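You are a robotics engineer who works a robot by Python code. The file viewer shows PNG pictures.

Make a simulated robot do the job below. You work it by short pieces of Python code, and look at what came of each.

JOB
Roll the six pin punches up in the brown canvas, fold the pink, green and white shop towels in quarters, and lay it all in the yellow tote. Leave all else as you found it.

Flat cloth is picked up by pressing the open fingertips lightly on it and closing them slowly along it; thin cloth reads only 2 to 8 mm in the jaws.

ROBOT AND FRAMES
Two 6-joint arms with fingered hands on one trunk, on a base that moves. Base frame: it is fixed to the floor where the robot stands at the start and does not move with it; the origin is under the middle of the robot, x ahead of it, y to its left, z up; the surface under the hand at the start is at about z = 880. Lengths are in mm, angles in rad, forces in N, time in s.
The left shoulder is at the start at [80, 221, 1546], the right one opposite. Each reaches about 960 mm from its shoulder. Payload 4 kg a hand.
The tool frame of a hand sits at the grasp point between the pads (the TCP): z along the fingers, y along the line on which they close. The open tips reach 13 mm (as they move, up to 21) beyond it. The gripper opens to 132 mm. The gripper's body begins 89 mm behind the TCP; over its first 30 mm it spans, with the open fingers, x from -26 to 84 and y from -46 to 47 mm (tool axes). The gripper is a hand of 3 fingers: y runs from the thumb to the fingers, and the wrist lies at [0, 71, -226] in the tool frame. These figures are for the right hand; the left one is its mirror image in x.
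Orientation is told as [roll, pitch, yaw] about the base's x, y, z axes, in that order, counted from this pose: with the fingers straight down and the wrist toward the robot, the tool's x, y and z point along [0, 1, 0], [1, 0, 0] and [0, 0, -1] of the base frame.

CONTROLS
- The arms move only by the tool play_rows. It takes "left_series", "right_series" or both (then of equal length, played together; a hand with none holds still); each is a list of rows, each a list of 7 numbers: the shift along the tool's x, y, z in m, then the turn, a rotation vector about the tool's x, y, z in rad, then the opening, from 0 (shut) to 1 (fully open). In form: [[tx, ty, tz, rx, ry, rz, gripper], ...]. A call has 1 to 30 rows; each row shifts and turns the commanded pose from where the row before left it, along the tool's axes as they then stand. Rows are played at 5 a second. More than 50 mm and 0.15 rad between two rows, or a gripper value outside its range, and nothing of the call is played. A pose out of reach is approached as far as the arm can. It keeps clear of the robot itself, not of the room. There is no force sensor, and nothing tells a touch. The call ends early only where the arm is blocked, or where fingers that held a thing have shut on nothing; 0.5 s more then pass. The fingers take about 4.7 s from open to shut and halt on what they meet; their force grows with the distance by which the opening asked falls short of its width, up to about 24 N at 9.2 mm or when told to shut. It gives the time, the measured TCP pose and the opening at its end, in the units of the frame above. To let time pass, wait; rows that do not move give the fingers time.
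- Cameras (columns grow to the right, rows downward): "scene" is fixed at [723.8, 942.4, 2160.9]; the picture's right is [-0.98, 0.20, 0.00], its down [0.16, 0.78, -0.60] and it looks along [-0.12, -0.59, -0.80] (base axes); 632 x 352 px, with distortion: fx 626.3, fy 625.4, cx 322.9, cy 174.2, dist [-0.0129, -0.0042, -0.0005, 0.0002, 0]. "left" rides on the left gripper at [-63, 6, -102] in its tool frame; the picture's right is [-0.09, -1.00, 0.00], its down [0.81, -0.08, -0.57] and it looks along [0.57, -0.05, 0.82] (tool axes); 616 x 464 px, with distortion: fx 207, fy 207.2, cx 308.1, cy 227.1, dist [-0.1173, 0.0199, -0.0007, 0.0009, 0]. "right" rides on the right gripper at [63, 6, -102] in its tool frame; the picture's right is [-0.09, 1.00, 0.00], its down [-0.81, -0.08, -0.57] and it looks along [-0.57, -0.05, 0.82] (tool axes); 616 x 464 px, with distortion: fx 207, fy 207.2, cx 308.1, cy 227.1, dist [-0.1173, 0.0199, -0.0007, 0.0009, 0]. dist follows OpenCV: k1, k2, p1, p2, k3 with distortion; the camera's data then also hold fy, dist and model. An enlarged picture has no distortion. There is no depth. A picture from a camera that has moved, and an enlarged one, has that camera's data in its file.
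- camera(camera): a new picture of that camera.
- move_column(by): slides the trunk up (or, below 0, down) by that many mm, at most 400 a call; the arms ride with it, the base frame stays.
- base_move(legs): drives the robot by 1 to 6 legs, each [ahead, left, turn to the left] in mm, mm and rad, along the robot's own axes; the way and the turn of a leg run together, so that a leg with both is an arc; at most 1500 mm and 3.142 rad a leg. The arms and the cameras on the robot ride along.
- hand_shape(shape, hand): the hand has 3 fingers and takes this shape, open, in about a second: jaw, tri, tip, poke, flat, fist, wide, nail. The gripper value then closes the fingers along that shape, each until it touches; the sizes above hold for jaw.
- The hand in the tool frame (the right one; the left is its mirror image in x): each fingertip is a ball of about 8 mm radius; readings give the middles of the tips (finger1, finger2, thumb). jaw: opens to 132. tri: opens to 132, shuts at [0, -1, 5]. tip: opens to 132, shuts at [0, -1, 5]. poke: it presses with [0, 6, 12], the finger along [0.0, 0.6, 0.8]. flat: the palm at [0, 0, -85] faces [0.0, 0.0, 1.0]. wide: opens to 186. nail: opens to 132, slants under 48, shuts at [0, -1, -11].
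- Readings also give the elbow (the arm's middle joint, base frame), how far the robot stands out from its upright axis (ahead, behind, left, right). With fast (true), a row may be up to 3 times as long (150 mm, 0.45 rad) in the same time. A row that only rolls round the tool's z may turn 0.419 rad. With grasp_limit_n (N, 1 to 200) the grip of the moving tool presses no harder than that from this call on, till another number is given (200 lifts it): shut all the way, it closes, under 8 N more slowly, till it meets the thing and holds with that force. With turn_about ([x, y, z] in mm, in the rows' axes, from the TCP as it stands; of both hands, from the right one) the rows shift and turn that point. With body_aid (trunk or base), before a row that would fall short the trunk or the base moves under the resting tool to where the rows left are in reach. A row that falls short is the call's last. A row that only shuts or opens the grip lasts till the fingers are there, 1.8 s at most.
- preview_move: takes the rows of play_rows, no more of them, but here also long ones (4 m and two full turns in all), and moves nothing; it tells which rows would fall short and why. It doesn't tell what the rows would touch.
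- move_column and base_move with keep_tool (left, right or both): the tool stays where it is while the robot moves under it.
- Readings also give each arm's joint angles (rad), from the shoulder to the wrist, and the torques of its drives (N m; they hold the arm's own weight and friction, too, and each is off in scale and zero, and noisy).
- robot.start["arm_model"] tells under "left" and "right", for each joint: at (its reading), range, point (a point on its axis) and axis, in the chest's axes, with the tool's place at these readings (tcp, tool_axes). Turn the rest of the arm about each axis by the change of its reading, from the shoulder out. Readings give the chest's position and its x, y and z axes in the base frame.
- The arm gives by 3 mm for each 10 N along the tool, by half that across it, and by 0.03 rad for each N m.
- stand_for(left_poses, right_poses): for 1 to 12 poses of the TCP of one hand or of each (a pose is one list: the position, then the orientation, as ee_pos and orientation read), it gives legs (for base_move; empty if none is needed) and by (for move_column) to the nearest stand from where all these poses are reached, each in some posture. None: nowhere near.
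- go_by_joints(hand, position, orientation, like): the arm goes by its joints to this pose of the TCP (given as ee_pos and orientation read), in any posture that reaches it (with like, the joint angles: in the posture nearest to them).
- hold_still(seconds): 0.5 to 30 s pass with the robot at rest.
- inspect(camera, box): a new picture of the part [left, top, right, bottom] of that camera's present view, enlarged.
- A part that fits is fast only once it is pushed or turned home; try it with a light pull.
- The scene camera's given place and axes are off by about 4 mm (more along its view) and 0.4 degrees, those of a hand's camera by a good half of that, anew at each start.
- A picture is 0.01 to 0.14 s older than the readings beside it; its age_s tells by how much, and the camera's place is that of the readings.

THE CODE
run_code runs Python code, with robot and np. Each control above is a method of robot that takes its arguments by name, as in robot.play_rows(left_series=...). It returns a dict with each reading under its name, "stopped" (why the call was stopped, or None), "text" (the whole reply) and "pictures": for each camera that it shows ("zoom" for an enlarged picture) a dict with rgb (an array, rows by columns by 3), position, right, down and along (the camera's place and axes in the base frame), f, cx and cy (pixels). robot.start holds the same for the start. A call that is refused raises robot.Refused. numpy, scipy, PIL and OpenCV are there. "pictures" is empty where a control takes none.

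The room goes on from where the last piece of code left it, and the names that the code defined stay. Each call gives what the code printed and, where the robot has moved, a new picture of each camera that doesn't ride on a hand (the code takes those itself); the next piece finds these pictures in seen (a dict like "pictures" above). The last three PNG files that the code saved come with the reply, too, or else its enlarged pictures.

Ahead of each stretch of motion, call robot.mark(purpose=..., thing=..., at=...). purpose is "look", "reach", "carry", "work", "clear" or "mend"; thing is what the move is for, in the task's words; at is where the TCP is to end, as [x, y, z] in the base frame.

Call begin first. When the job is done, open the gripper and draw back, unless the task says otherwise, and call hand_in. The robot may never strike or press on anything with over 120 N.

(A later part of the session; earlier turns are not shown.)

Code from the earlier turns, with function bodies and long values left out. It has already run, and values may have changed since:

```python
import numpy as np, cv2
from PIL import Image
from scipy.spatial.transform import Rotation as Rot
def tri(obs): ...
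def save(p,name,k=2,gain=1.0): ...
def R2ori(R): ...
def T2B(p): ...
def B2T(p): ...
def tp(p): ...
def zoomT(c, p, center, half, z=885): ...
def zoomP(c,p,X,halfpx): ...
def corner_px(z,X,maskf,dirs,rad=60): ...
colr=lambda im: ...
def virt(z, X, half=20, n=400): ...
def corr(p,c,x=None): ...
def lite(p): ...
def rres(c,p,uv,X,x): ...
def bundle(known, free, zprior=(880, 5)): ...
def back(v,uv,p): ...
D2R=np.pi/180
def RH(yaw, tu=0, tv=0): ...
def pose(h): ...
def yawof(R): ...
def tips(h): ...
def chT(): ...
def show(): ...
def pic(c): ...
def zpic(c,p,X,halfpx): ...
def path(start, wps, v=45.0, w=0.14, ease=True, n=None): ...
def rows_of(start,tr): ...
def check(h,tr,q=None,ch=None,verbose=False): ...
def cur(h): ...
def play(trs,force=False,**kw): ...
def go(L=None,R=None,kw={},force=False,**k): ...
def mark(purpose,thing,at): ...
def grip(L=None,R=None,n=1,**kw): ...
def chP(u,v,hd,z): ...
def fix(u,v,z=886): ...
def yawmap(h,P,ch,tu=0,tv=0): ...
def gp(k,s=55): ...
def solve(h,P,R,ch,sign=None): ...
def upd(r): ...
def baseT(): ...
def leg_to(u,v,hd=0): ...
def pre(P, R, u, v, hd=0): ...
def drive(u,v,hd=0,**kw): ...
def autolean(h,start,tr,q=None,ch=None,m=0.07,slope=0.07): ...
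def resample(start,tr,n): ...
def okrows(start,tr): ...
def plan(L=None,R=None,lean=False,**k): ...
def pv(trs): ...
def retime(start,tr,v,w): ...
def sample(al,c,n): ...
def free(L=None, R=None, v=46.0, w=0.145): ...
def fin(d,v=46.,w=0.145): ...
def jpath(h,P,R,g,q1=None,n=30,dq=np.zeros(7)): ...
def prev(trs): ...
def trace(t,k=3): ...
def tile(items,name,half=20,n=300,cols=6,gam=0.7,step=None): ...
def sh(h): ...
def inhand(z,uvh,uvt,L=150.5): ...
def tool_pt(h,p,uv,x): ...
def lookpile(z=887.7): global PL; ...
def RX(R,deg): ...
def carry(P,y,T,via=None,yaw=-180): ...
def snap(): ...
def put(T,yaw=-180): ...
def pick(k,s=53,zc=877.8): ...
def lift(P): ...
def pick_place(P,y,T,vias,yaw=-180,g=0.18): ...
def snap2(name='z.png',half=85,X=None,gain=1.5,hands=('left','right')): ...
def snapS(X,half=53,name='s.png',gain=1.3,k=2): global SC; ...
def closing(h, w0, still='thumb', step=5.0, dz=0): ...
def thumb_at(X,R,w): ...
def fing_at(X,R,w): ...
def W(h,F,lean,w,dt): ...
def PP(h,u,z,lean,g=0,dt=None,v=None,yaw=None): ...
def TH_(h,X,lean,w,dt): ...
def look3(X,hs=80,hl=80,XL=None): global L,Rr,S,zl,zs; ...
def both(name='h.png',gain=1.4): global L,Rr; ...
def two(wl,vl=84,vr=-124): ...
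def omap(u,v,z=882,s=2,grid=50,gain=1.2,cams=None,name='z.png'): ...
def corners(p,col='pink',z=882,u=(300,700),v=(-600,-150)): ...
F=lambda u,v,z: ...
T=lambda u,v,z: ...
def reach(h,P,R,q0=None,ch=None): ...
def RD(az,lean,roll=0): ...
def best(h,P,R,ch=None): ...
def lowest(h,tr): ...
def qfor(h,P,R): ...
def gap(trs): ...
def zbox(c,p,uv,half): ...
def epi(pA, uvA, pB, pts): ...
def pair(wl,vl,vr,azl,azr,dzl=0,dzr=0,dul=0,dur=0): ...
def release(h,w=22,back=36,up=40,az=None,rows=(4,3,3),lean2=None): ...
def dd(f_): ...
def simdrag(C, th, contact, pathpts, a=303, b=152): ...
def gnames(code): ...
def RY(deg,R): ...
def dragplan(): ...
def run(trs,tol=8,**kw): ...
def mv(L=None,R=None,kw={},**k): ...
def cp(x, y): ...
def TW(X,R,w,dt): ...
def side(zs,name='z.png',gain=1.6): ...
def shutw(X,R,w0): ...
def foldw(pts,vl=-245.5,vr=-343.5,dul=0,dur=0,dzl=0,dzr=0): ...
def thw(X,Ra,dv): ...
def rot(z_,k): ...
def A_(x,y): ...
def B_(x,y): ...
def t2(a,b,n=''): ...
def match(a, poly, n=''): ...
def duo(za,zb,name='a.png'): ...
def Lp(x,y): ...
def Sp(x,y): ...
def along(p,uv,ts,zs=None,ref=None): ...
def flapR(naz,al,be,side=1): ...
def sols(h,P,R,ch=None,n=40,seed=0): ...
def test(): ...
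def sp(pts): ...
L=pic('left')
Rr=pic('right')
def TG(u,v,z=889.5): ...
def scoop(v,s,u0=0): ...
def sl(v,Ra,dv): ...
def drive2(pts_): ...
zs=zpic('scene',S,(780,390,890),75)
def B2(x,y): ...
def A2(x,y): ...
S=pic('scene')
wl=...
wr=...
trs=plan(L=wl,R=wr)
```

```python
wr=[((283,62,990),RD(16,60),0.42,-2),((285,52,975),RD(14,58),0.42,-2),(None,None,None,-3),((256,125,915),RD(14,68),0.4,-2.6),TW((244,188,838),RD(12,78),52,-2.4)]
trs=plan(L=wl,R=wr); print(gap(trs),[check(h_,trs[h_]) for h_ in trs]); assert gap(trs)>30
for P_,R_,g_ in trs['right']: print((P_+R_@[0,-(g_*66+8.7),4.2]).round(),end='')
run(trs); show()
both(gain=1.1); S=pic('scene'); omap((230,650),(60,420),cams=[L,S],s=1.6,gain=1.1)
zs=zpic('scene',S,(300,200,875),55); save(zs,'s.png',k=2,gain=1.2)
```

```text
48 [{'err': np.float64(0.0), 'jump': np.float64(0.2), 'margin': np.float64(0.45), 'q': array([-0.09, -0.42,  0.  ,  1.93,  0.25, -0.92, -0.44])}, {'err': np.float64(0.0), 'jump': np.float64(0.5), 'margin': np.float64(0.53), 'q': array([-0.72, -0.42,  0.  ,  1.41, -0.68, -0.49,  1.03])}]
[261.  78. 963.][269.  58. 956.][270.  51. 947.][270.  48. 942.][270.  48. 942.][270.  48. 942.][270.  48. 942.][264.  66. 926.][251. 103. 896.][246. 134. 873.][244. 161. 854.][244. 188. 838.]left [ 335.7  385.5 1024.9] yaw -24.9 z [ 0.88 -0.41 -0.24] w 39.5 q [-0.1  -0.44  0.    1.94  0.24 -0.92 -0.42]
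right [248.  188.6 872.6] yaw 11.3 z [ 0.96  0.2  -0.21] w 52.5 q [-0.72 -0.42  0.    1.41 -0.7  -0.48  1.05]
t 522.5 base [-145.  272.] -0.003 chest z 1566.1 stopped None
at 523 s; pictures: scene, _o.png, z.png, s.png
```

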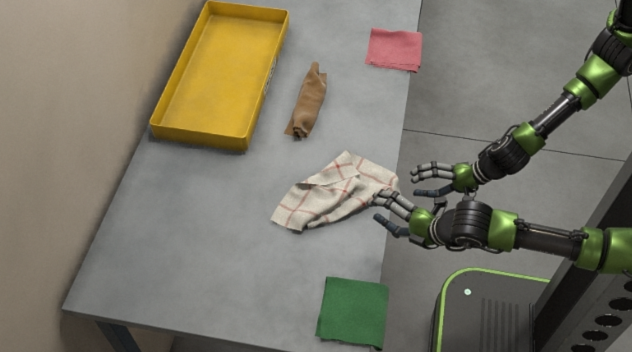

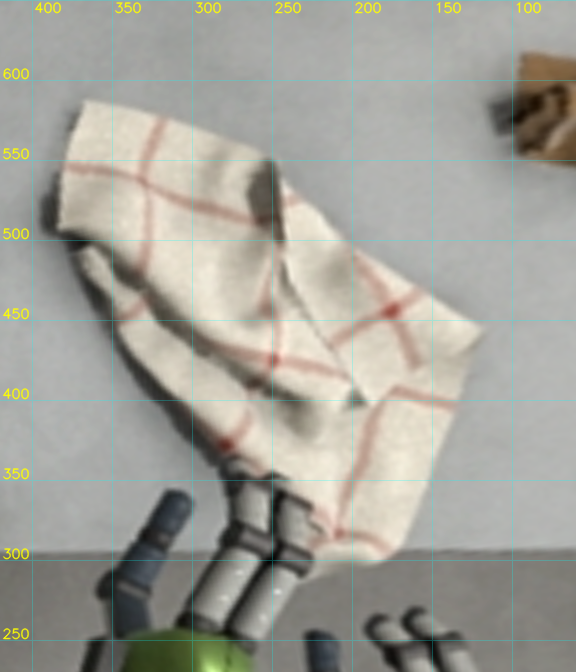

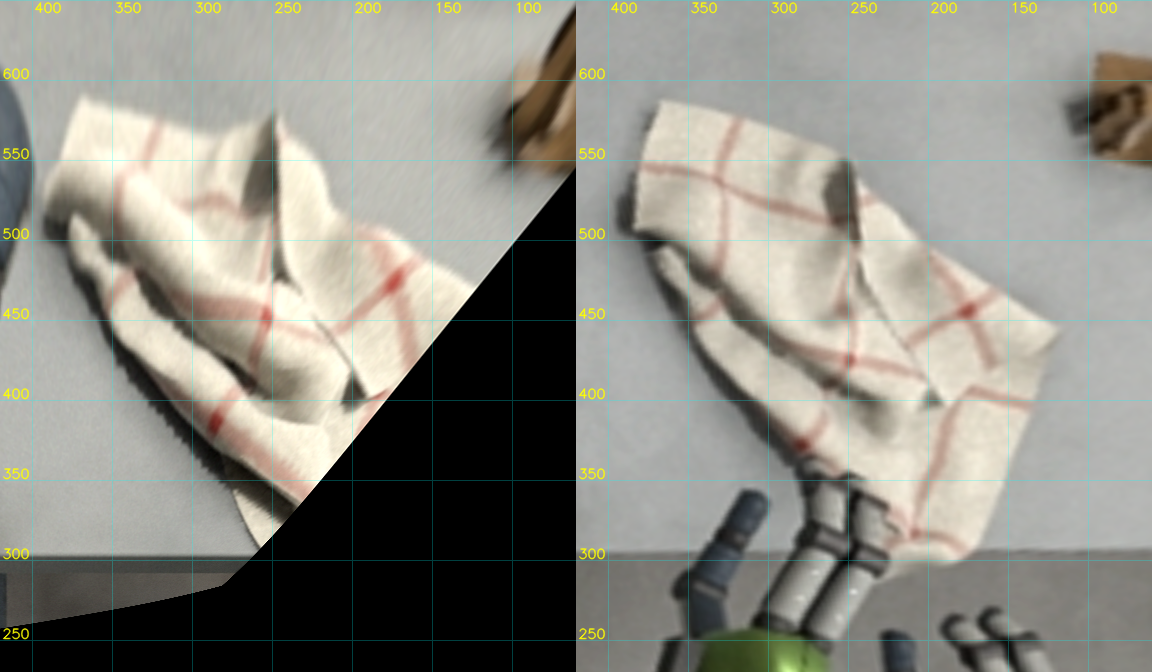

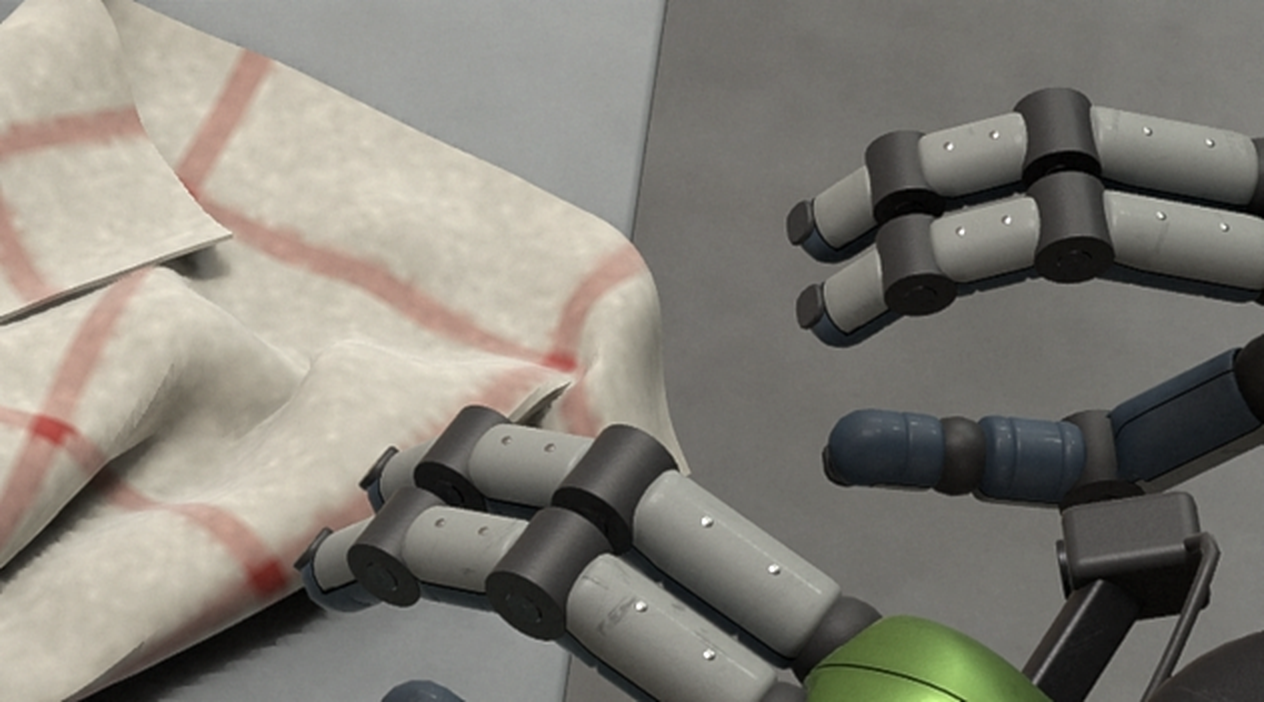

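```python
Image.fromarray(np.clip(rot(Rr,1)*1.3,0,255).astype(np.uint8)).resize((696,924),Image.LANCZOS).save('a.png')
zb=zpic('right',Rr,(298,205,865),65)
Image.fromarray(np.clip(rot(zb,1)*1.4,0,255).astype(np.uint8)).resize((928,1232),Image.LANCZOS).save('b.png')
```

```text
at 523 s; pictures: a.png, b.png
```

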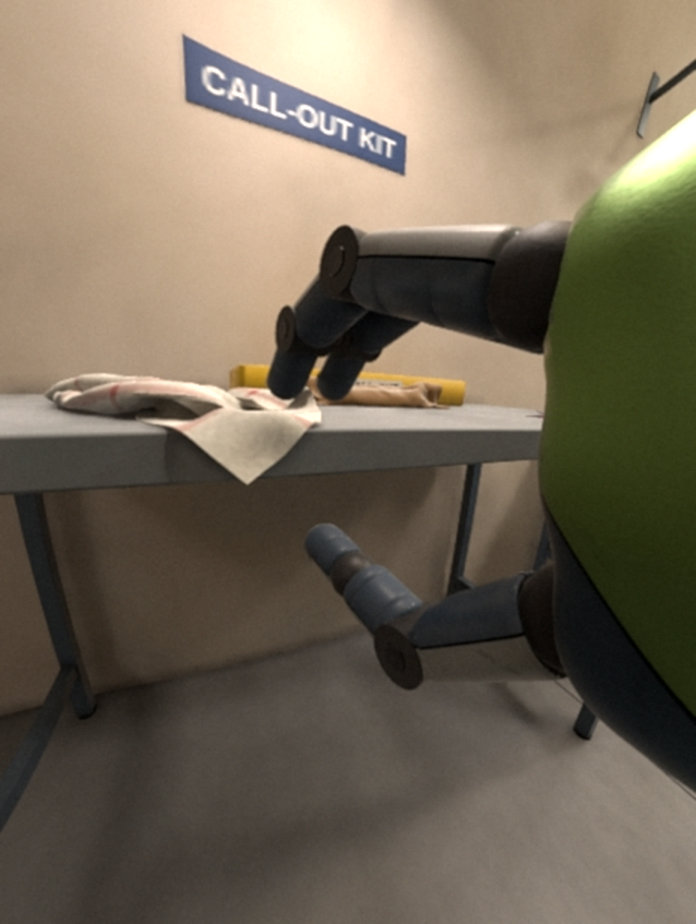

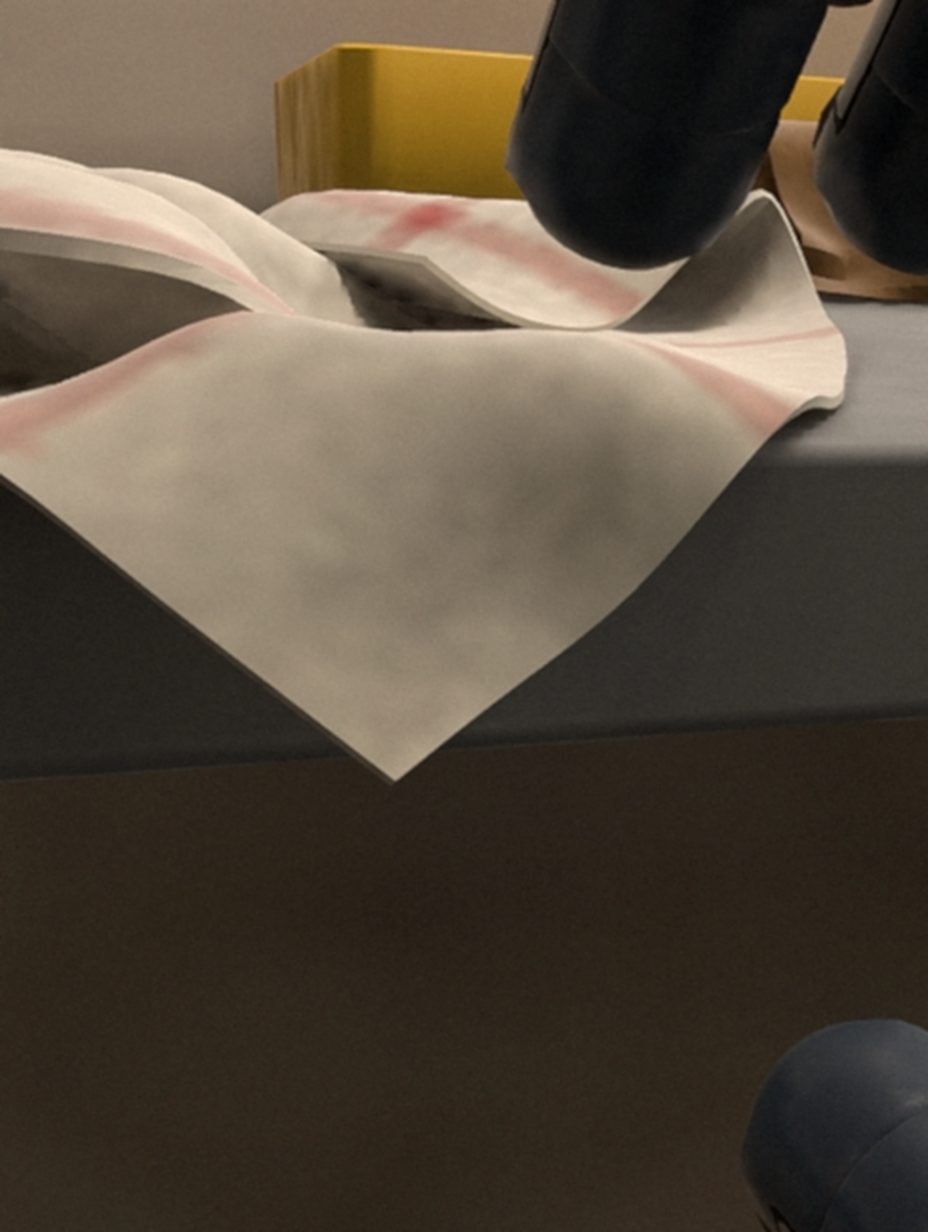

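```python
Tp=tri([B_(395,781),Sp(688,473)]); print(Tp); vt=Tp[0][1]
Rw=RD(4,72)
wr=[TW((278,vt-4,833),RD(6,80),56,-2),TW((300,vt,835),RD(4,84),56,-2),TW((293,vt,846),RD(4,84),52,-1.5),TW((288,vt,861),RD(4,80),42,-1.5),TW((290,vt,873),Rw,30,-2)]
trs=plan(R=wr); print(check('right',trs['right']))
mark('reach','white shop towel',trs['right'][-1][0])
run(trs); show(); print(tips('right').round())
Rr=pic('right'); S=pic('scene'); zb=zbox('right',Rr,(308,205),70)
Image.fromarray(np.clip(rot(zb,1)*1.4,0,255).astype(np.uint8)).resize((696,924),Image.LANCZOS).save('b.png')
zs=zpic('scene',S,(300,200,875),55); save(zs,'s.png',k=2,gain=1.2)
```

```text
(array([283.82749331, 214.49783809, 854.05395053]), [np.float64(0.04333736479328053), np.float64(0.0433373647932959)])
{'err': np.float64(0.0), 'jump': np.float64(0.17), 'margin': np.float64(0.81), 'q': array([-0.74, -0.31,  0.  ,  1.49, -0.48, -0.79,  0.94])}
left [ 336.6  385.1 1024.1] yaw -24.9 z [ 0.88 -0.41 -0.24] w 39.4 q [-0.1  -0.43  0.    1.93  0.24 -0.91 -0.42]
right [294.3 214.6 896.3] yaw 3.8 z [ 0.95  0.06 -0.31] w 29.9 q [-0.74 -0.31  0.    1.5  -0.48 -0.79  0.95]
t 524.9 base [-145.  272.] -0.003 chest z 1566.1 stopped None
[[306. 227. 917.]
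 [307. 203. 917.]
 [291. 214. 873.]]
at 525 s; pictures: scene, b.png, s.png
```

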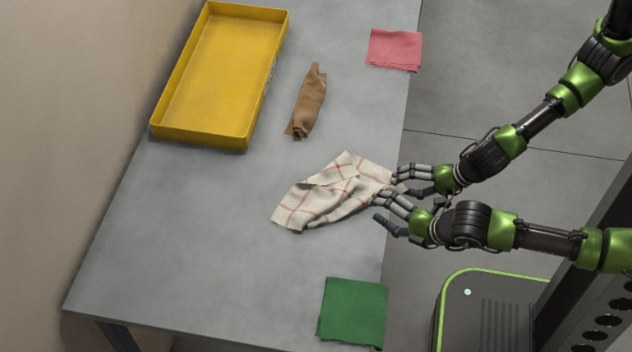

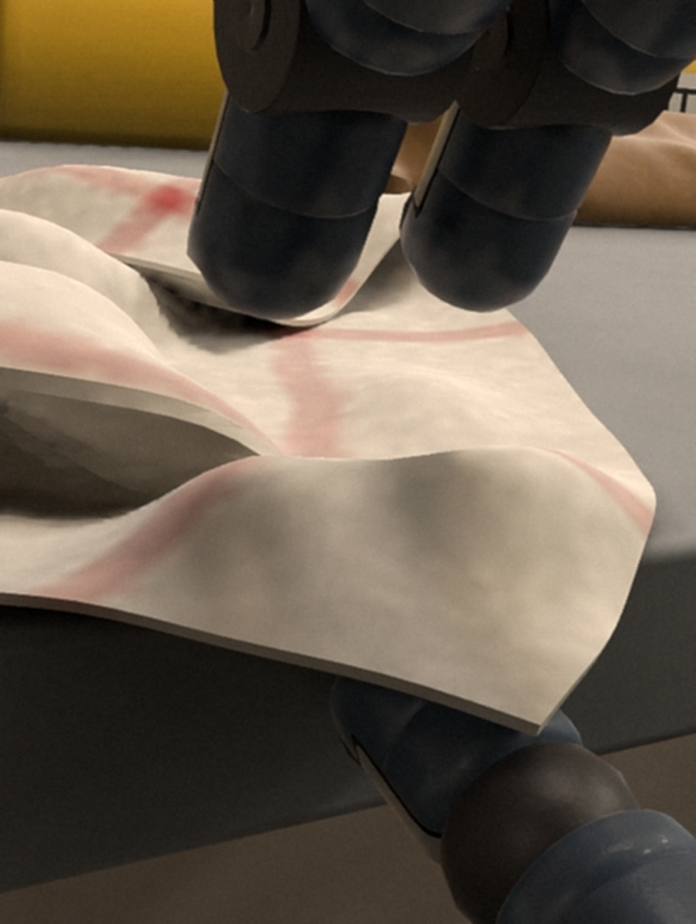

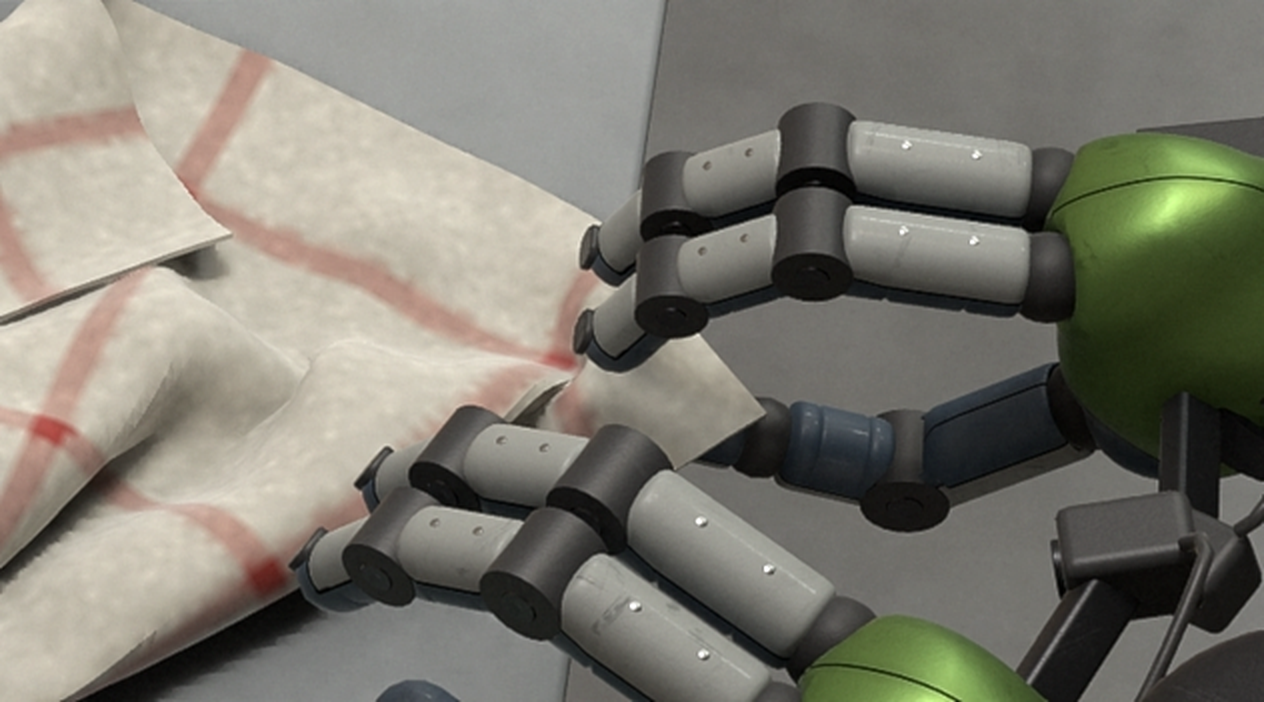

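```python
Ph=np.array([462,262,1305.]); Rh=RD(0,88)
mark('work','white shop towel',Ph)
mv(R=shutw((291,vt,877),Rw,30)); show()
trs=plan(L=[(None,None,None,-3)],R=[((310,214,940),RD(4,70),0,28),((400,228,1120),RD(3,76),0),(Ph,Rh,0)])
print(check('right',trs['right']),gap(trs)); assert gap(trs)>25
run(trs); upd(robot.hold_still(seconds=1.5)); show()
L=pic('left'); S=pic('scene')
Image.fromarray(np.clip(rot(L,-1)*1.1,0,255).astype(np.uint8)).resize((928,1232),Image.LANCZOS).save('a.png')
zs=zpic('scene',S,(460,270,1070),110); save(zs,'s.png',k=2,gain=1.2)
```

```text
left [ 336.6  385.1 1024.1] yaw -24.9 z [ 0.88 -0.41 -0.24] w 39.4 q [-0.1  -0.43  0.    1.93  0.24 -0.91 -0.42]
right [291.2 214.5 888.4] yaw 3.8 z [ 0.95  0.06 -0.31] w 0.0 q [-0.76 -0.3   0.    1.47 -0.5  -0.77  0.98]
t 527.0 base [-145.  272.] -0.003 chest z 1566.1 stopped None
{'err': np.float64(0.0), 'jump': np.float64(0.11), 'margin': np.float64(0.44), 'q': array([-0.61,  0.12,  0.  ,  2.13, -0.44, -1.52,  0.46])} 48
left [ 336.9  385.4 1023.9] yaw -24.8 z [ 0.88 -0.41 -0.24] w 39.4 q [-0.1  -0.43  0.    1.93  0.24 -0.91 -0.42]
right [ 463.1  261.8 1304.7] yaw 0.8 z [ 1.    0.   -0.03] w 0.0 q [-0.61  0.11  0.    2.14 -0.44 -1.52  0.46]
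t 532.2 base [-145.  272.] -0.003 chest z 1566.1 stopped None
at 533 s; pictures: scene, a.png, s.png
```

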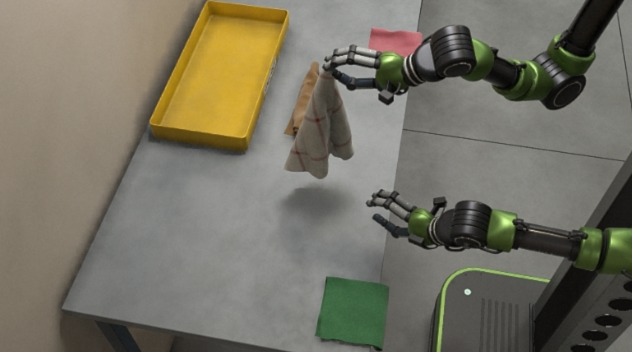

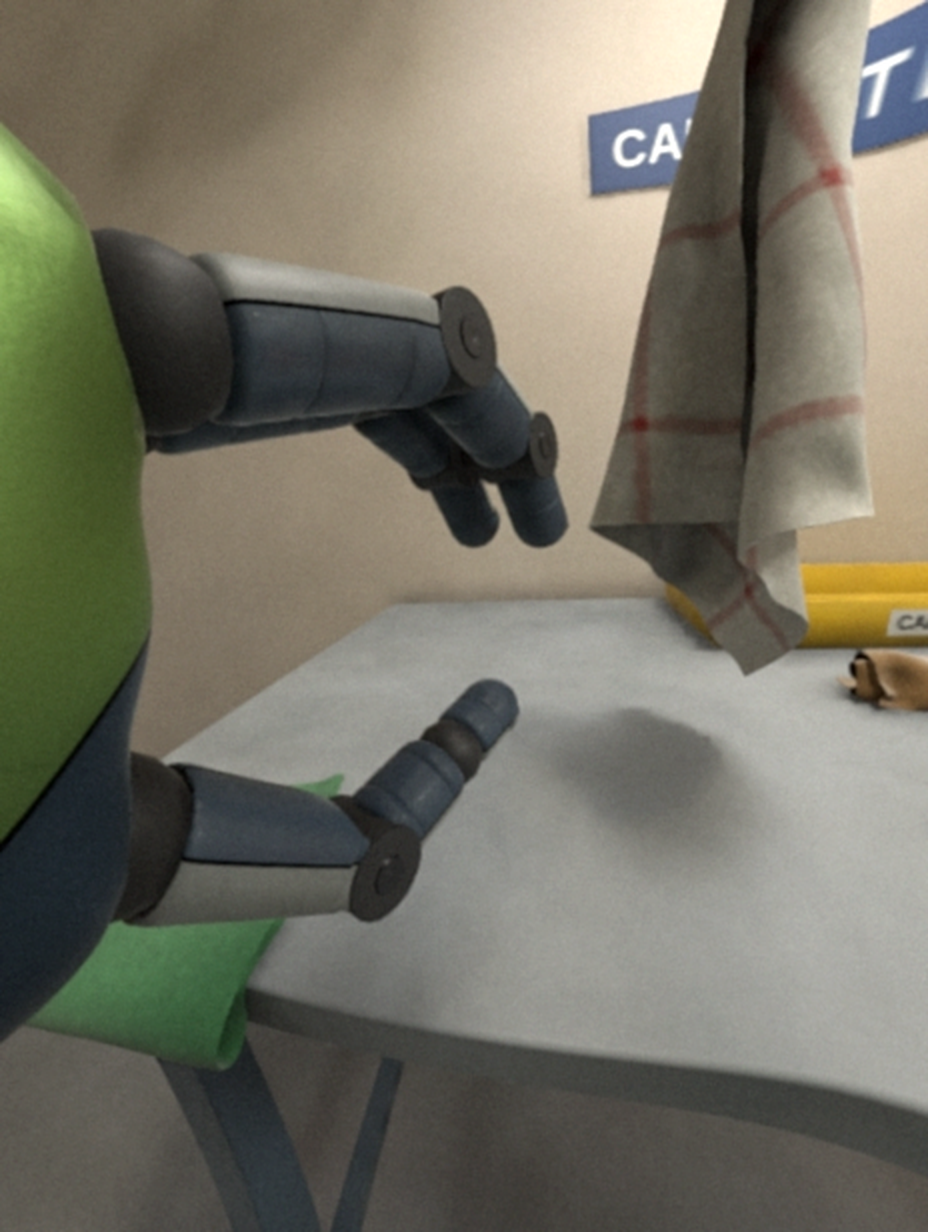

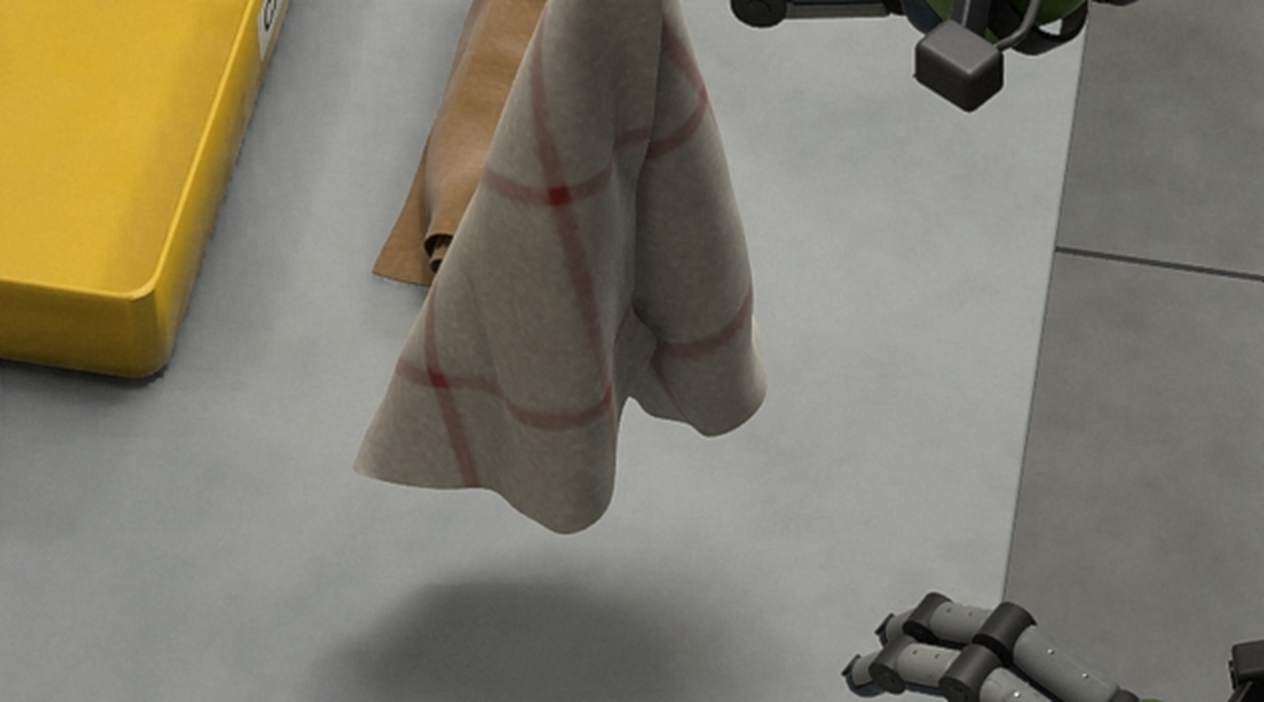

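```python
zs2=zpic('scene',S,(465,262,1240),60); save(zs2,'s.png',k=2,gain=1.3)
Rr=pic('right'); Image.fromarray(np.clip(rot(Rr,1)*1.2,0,255).astype(np.uint8)).resize((928,1232),Image.LANCZOS).save('b.png')
za=zbox('left',L,Lp(740,500),100); Image.fromarray(np.clip(rot(za,-1)*1.5,0,255).astype(np.uint8)).resize((928,1232),Image.LANCZOS).save('a.png')
```

```text
at 537 s; pictures: s.png, b.png, a.png
```

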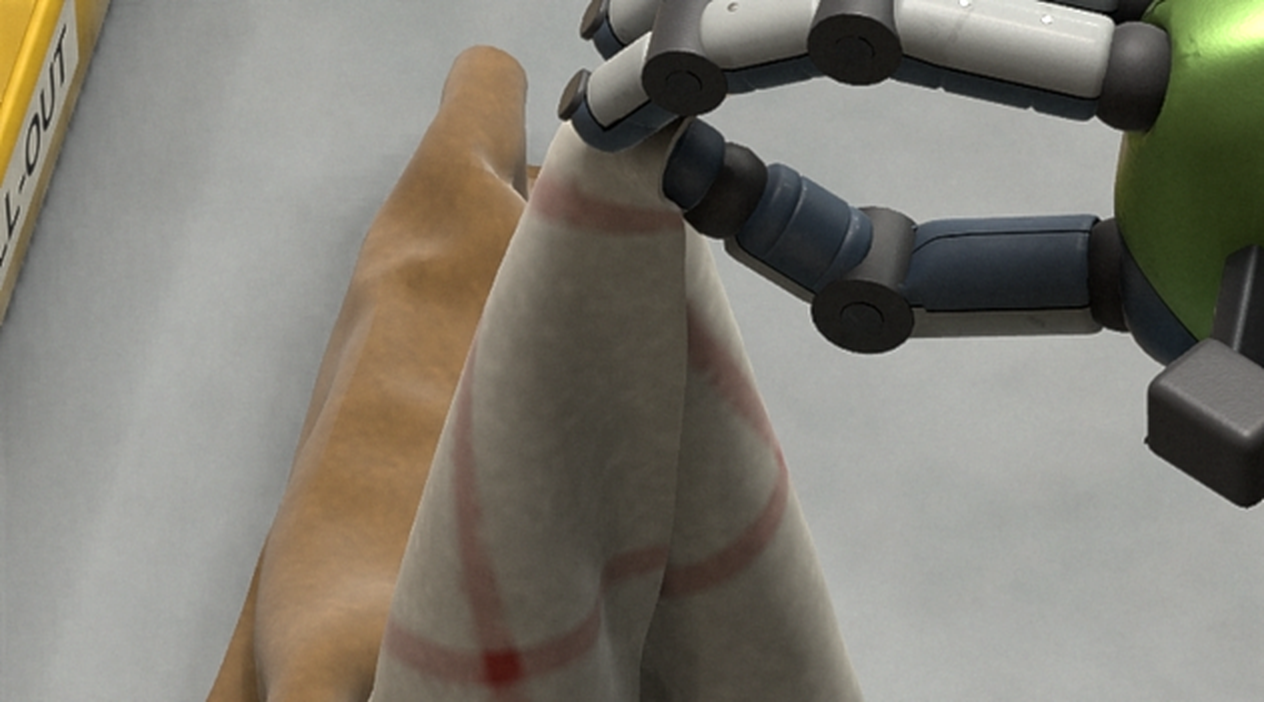

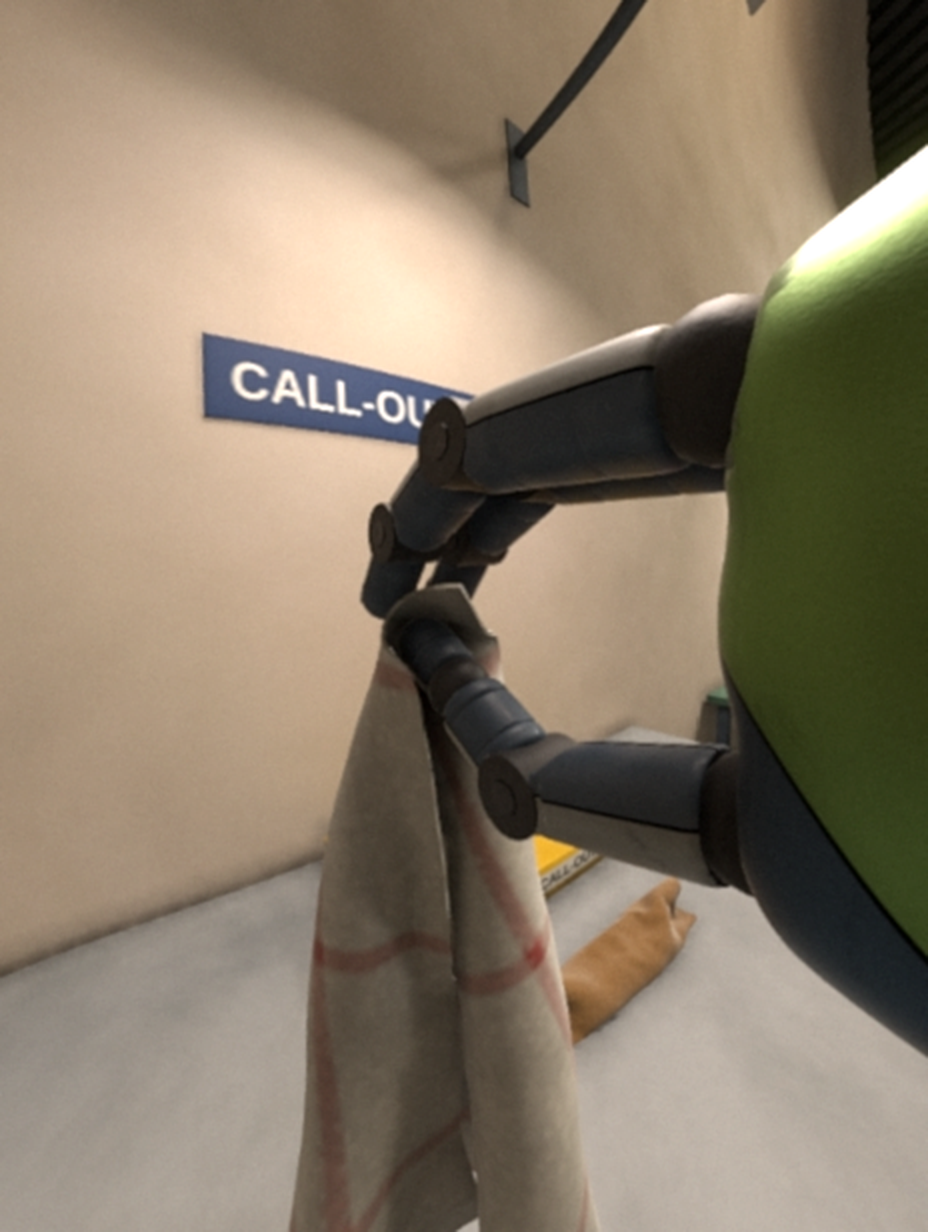

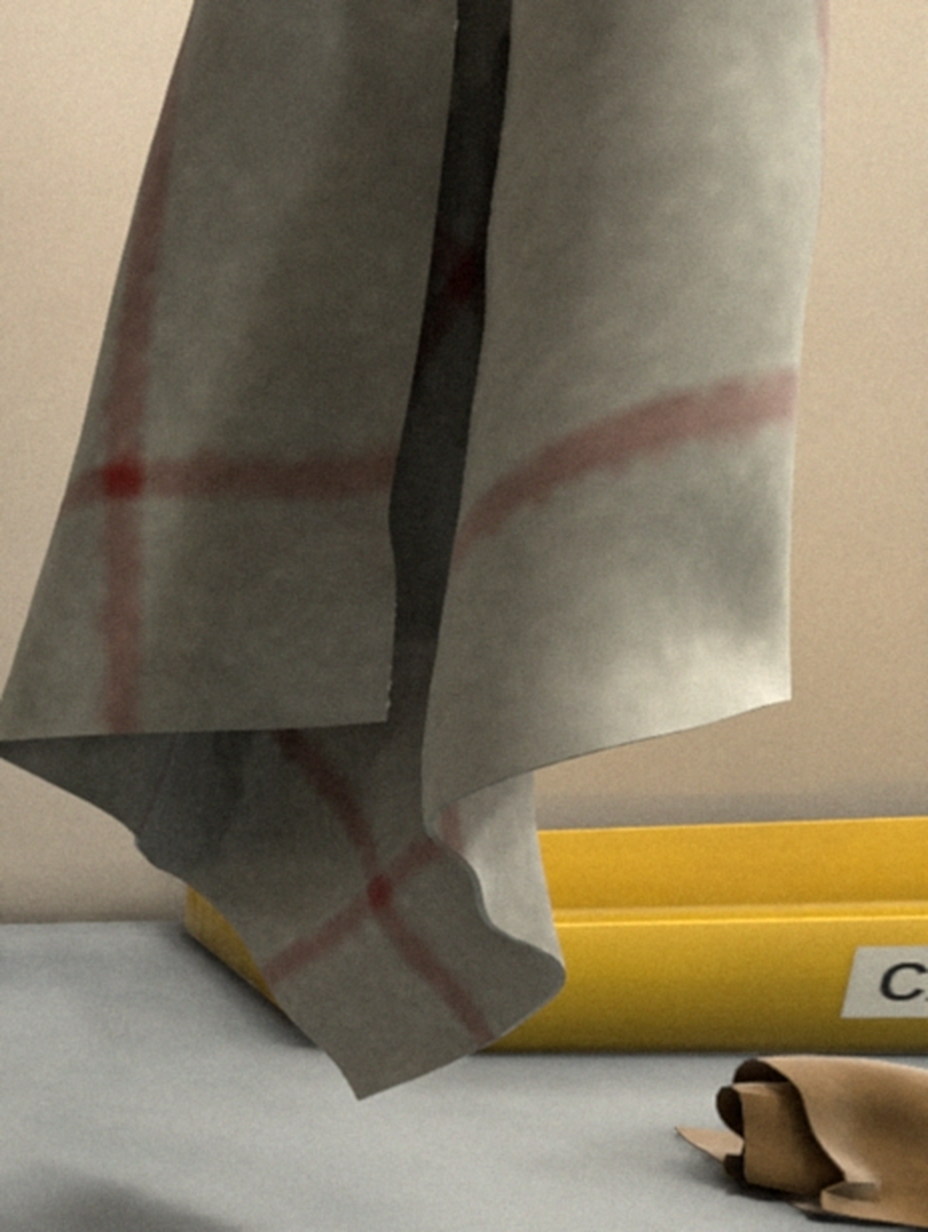

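```python
za=zbox('left',L,Lp(740,500),100); zb=zbox('right',Rr,(45,215),44); zs=zpic('scene',S,(460,270,1070),110)
Image.fromarray(np.clip(rot(za,-1)*1.5,0,255).astype(np.uint8)).resize((928,1232),Image.LANCZOS).save('a.png')
Image.fromarray(np.clip(rot(zb,1)*1.5,0,255).astype(np.uint8)).resize((928,1232),Image.LANCZOS).save('b.png')
save(zs,'s.png',k=2,gain=1.3)
```

```text
at 540 s; pictures: a.png, b.png, s.png
```

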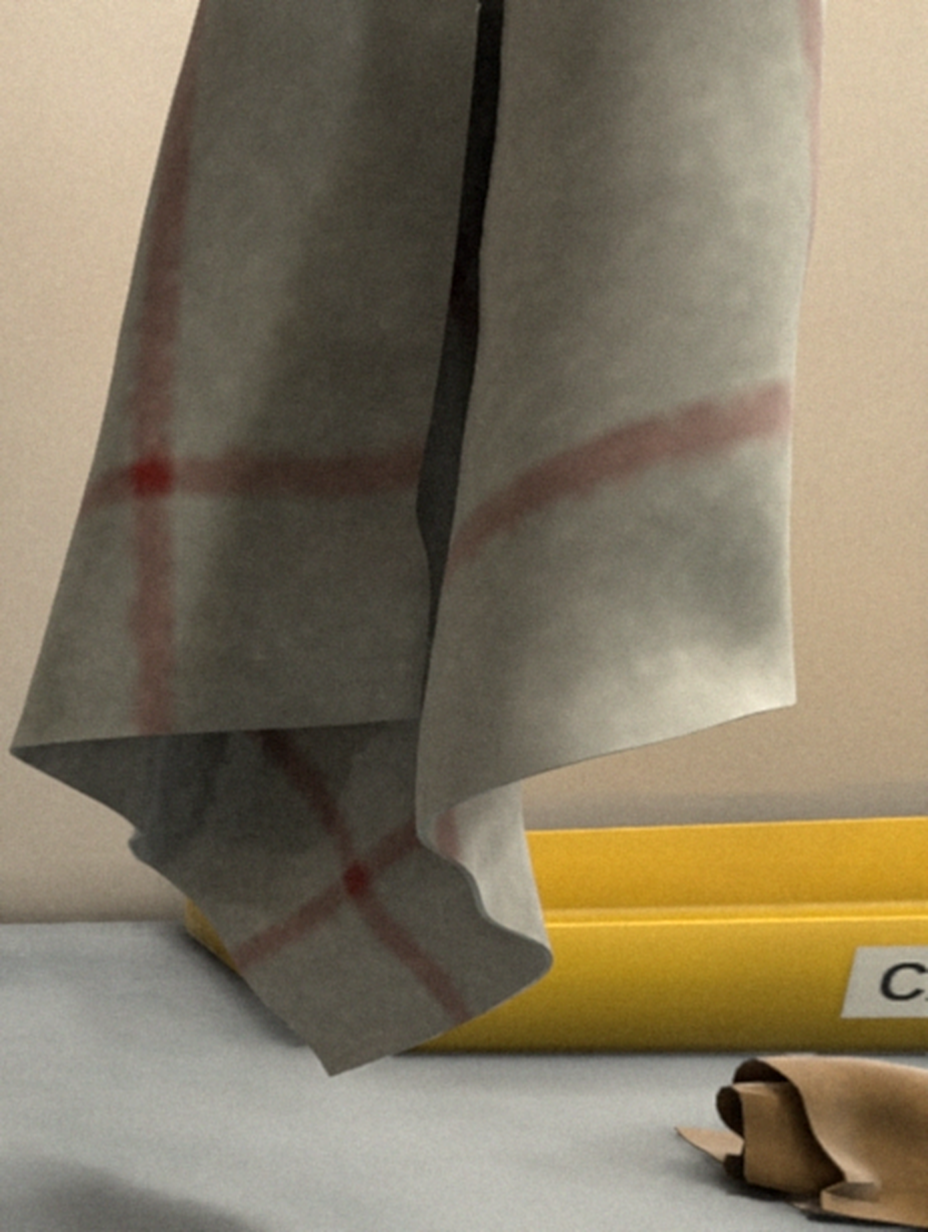

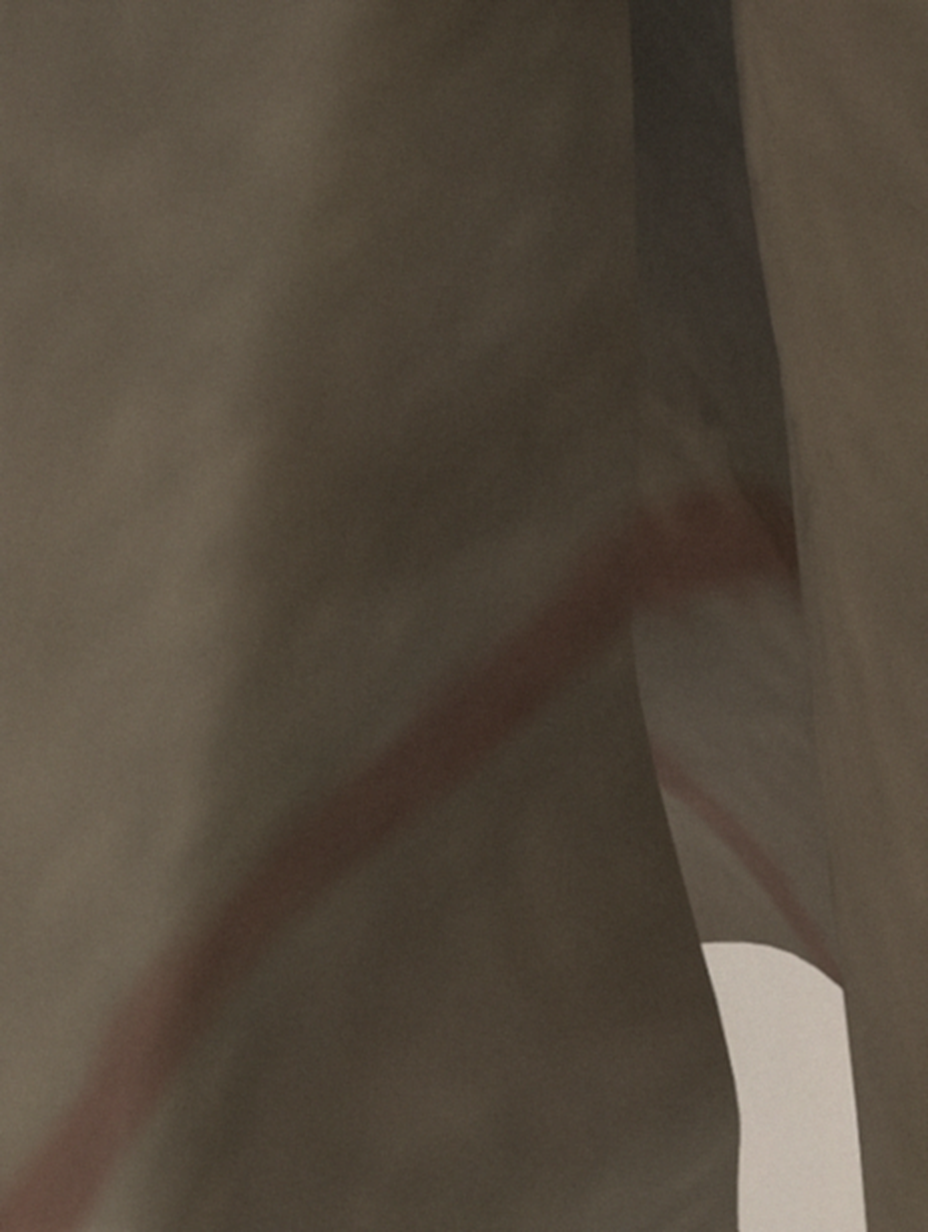

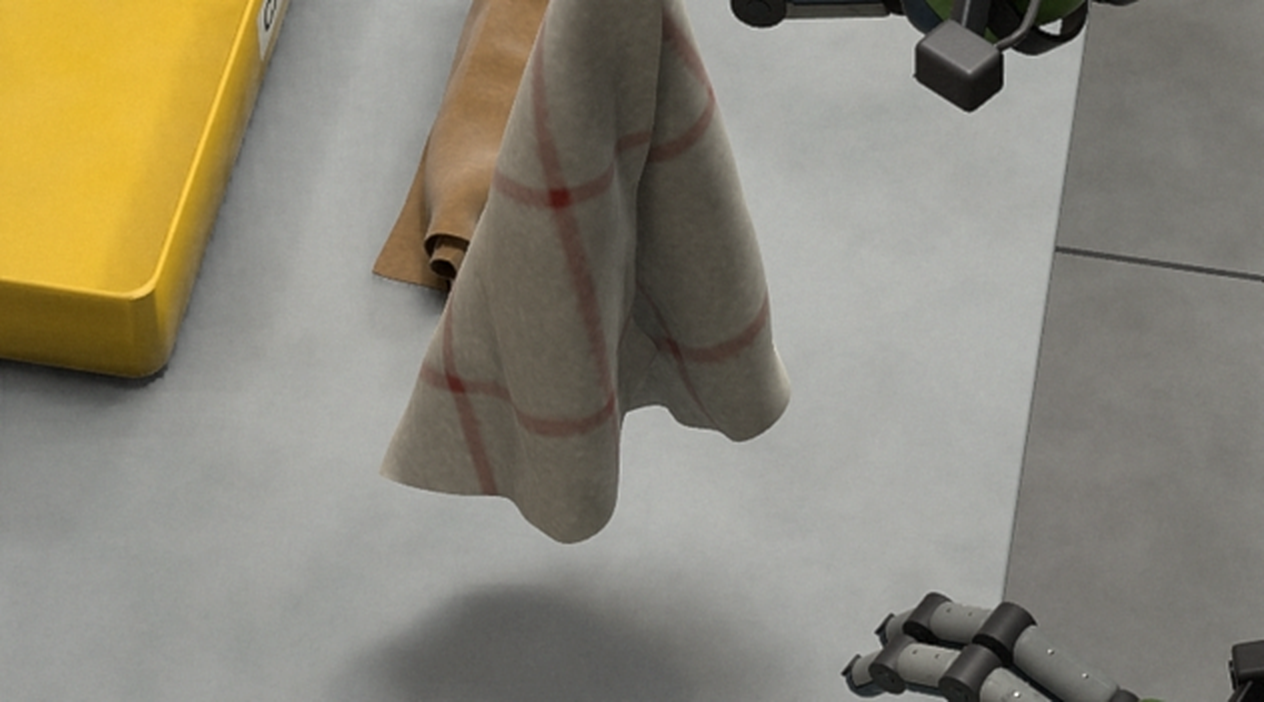

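```python
print('stripe@hem',tri([A_(418,470),B_(632,565)]))
print('cross',epi(za,A_(150,475)[1],zs,sp([(585,260),(600,330),(611,400),(616,470)])))
print('left lobe',epi(za,A_(10,750)[1],zs,sp([(520,510),(545,535),(570,543),(600,533)])))
print('stripe on flap',[epi(za,A_(*a)[1],zb,[B_(*b)[1] for b in ((0,1220),(110,1100),(200,970),(300,850),(450,730),(632,565))]) for a in ((180,475),(250,472),(330,475))])
lob=sp([(690,422),(715,430),(738,441),(770,425),(790,395)])
for a in ((420,830),(470,795),(600,757),(700,728),(793,704)): print('lobe',a,epi(za,A_(*a)[1],zs,lob))
```

```text
stripe@hem (array([ 464.4604199 ,  264.77940175, 1088.31603218]), [np.float64(0.5690037450391531), np.float64(0.5690037450392466)])
cross (array([ 461.9,  316.8, 1092.2]), np.float64(0.3))
left lobe (array([ 473. ,  343.5, 1037.2]), np.float64(1.9))
stripe on flap [(array([ 466.5,  309.9, 1092.4]), np.float64(25.3)), (array([ 465.7,  296.4, 1091.4]), np.float64(0.8)), (array([ 465.9,  281.1, 1089.2]), np.float64(1.1))]
lobe (420, 830) (array([ 441.3,  268.5, 1018.8]), np.float64(8.9))
lobe (470, 795) (array([ 417.6,  272.1, 1028.1]), np.float64(0.1))
lobe (600, 757) (array([ 404.3,  261. , 1034.7]), np.float64(0.1))
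lobe (700, 728) (array([ 399.7,  251.1, 1038.6]), np.float64(3.3))
lobe (793, 704) (array([ 395.5,  242.9, 1041.6]), np.float64(15.0))
at 540 s; pictures: none, as the robot has not moved
```

```python
Ph2=np.array([490,280,1335.]); Rh2=RD(-26,92)
rotz=lambda deg,X: Rot.from_euler('z',deg*D2R).apply(X)
Gest=Ph2+rotz(-26,np.array([465,284,1058.])-pose('right')[0]); print(Gest)
Rl=flapR(-26,58,48); Pl=Gest-Rl[:,2]*75+rotz(-26,[0,12,0])
ss=sols('left',Pl,Rl,n=24); print([(q.round(2).tolist(),round(float(m),2)) for q,m in ss])
print([(q.round(2).tolist(),round(float(m),2)) for q,m in sols('left',Gest,Rl,n=24)])
ql=max(ss,key=lambda x:x[1])[0]
tl=jpath('left',Pl,Rl,0.27,q1=ql)
tr_=path(cur('right'),[(Ph2,Rh2,0)],n=30)
trs=fin({'left':tl,'right':tr_})
print(len(trs['left']),gap(trs),lowest('left',trs['left']),check('left',trs['left']),check('right',trs['right'])); trace(trs['left'],2); print(prev(trs))
def body(h,P,R):
    s=1 if h=='right' else -1
    c=np.array([(0,-50,-40),(0,0,-113),(s*63,0,-102),(0,35,-170),(0,71,-226)],float); r=np.array([15,48,24,45,55])
    return np.c_[(P+c@R.T).round(),r]
print(body('left',Pl,Rl)); print(body('left',Gest,Rl))
```

```text
[ 501.44784161  299.07611114 1088.3       ]
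[([-0.47, 0.25, 0.0, 0.5, 0.12, 0.93, 0.48], 0.47)]
[([-0.42, 0.25, 0.0, 0.71, 0.07, 0.73, 0.51], 0.67)]
9 192 912.0 {'err': np.float64(0.0), 'jump': np.float64(0.24), 'margin': np.float64(0.47), 'q': array([-0.47,  0.25,  0.  ,  0.5 ,  0.12,  0.93,  0.48])} {'err': np.float64(0.0), 'jump': np.float64(0.05), 'margin': np.float64(0.32), 'q': array([-0.76,  0.39,  0.  ,  1.78, -0.84, -1.69,  0.89])}
[(373, 383, 1011), (430, 371, 996), (458, 351, 999), (462, 328, 1015), (449, 305, 1041)]
True
[[ 443.  271.  987.   15.]
 [ 361.  298.  970.   48.]
 [ 346.  251. 1010.   24.]
 [ 299.  318.  954.   45.]
 [ 237.  337.  939.   55.]]
[[ 496.  264. 1035.   15.]
 [ 414.  292. 1017.   48.]
 [ 399.  245. 1057.   24.]
 [ 352.  311. 1001.   45.]
 [ 290.  331.  986.   55.]]
at 542 s; pictures: scene
```

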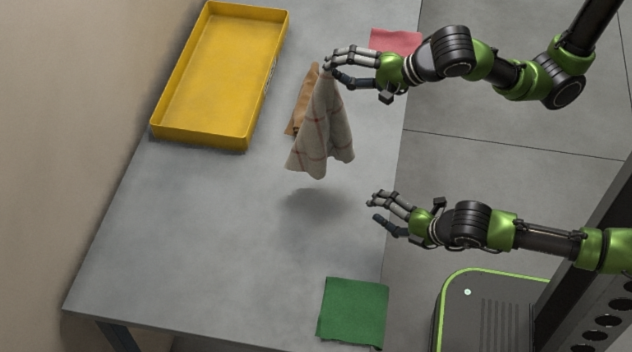

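```python
Pl=Gest-Rl[:,2]*72+rotz(-26,[-8,30,-4])
ql=max(sols('left',Pl,Rl,n=24),key=lambda x:x[1])[0]
tl=jpath('left',Pl,Rl,0.27,q1=ql,dq=np.array([0.0,-0.05,0,0,0,0,0]))
trs=fin({'left':tl,'right':tr_}); trace(trs['left'],2); print(lowest('left',trs['left']))
assert lowest('left',trs['left'])>900
mark('reach','white shop towel',Pl)
run(trs); upd(robot.hold_still(seconds=3)); show()
L=pic('left'); S=pic('scene'); Rr=pic('right')
Image.fromarray(np.clip(rot(L,-1)*1.1,0,255).astype(np.uint8)).resize((928,1232),Image.LANCZOS).save('a.png')
zs=zpic('scene',S,(480,300,1090),80); save(zs,'s.png',k=2,gain=1.3)
```

```text
[(365, 389, 1000), (410, 387, 975), (437, 372, 979), (450, 349, 1004), (452, 325, 1039)]
891.0
Traceback (most recent call last):
  File "code227", line 5, in <module>
    assert lowest('left',trs['left'])>900
           ^^^^^^^^^^^^^^^^^^^^^^^^^^^^^^
AssertionError
at 542 s; pictures: none, as the robot has not moved
```

```python
def clr(h,tr):
    m=1e9
    for P_,R_,g_ in tr:
        b=body(h,P_,R_); du=np.maximum(304-b[:,0],0); dz=np.maximum(np.maximum(b[:,2]-880,850-b[:,2]),0)
        m=min(m,(np.hypot(du,dz)-b[:,3]).min())
    return round(m)
tl=jpath('left',Pl,Rl,0.27,q1=ql,dq=np.array([0.0,-0.05,0,0.12,0,0,0]))
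trs=fin({'left':tl,'right':tr_}); trace(trs['left'],2); print(clr('left',trs['left']))
assert clr('left',trs['left'])>15
mark('reach','white shop towel',Pl)
run(trs); upd(robot.hold_still(seconds=3)); show()
L=pic('left'); S=pic('scene'); Rr=pic('right')
Image.fromarray(np.clip(rot(L,-1)*1.1,0,255).astype(np.uint8)).resize((928,1232),Image.LANCZOS).save('a.png')
zs=zpic('scene',S,(480,300,1090),80); save(zs,'s.png',k=2,gain=1.3)
```

```text
[(367, 387, 1028), (418, 385, 1034), (451, 372, 1038), (462, 350, 1038), (452, 325, 1039)]
27
left [ 454.2  325.8 1037.6] yaw 128.3 z [0.78 0.06 0.63] w 37.3 q [-0.41  0.22  0.    0.55  0.04  0.92  0.53]
right [ 490.9  280.  1334.4] yaw 158.0 z [ 0.9  -0.44  0.04] w 0.0 q [-0.76  0.38  0.    1.8  -0.84 -1.7   0.89]
t 547.1 base [-145.  272.] -0.003 chest z 1566.1 stopped None
at 548 s; pictures: scene, a.png, s.png
```

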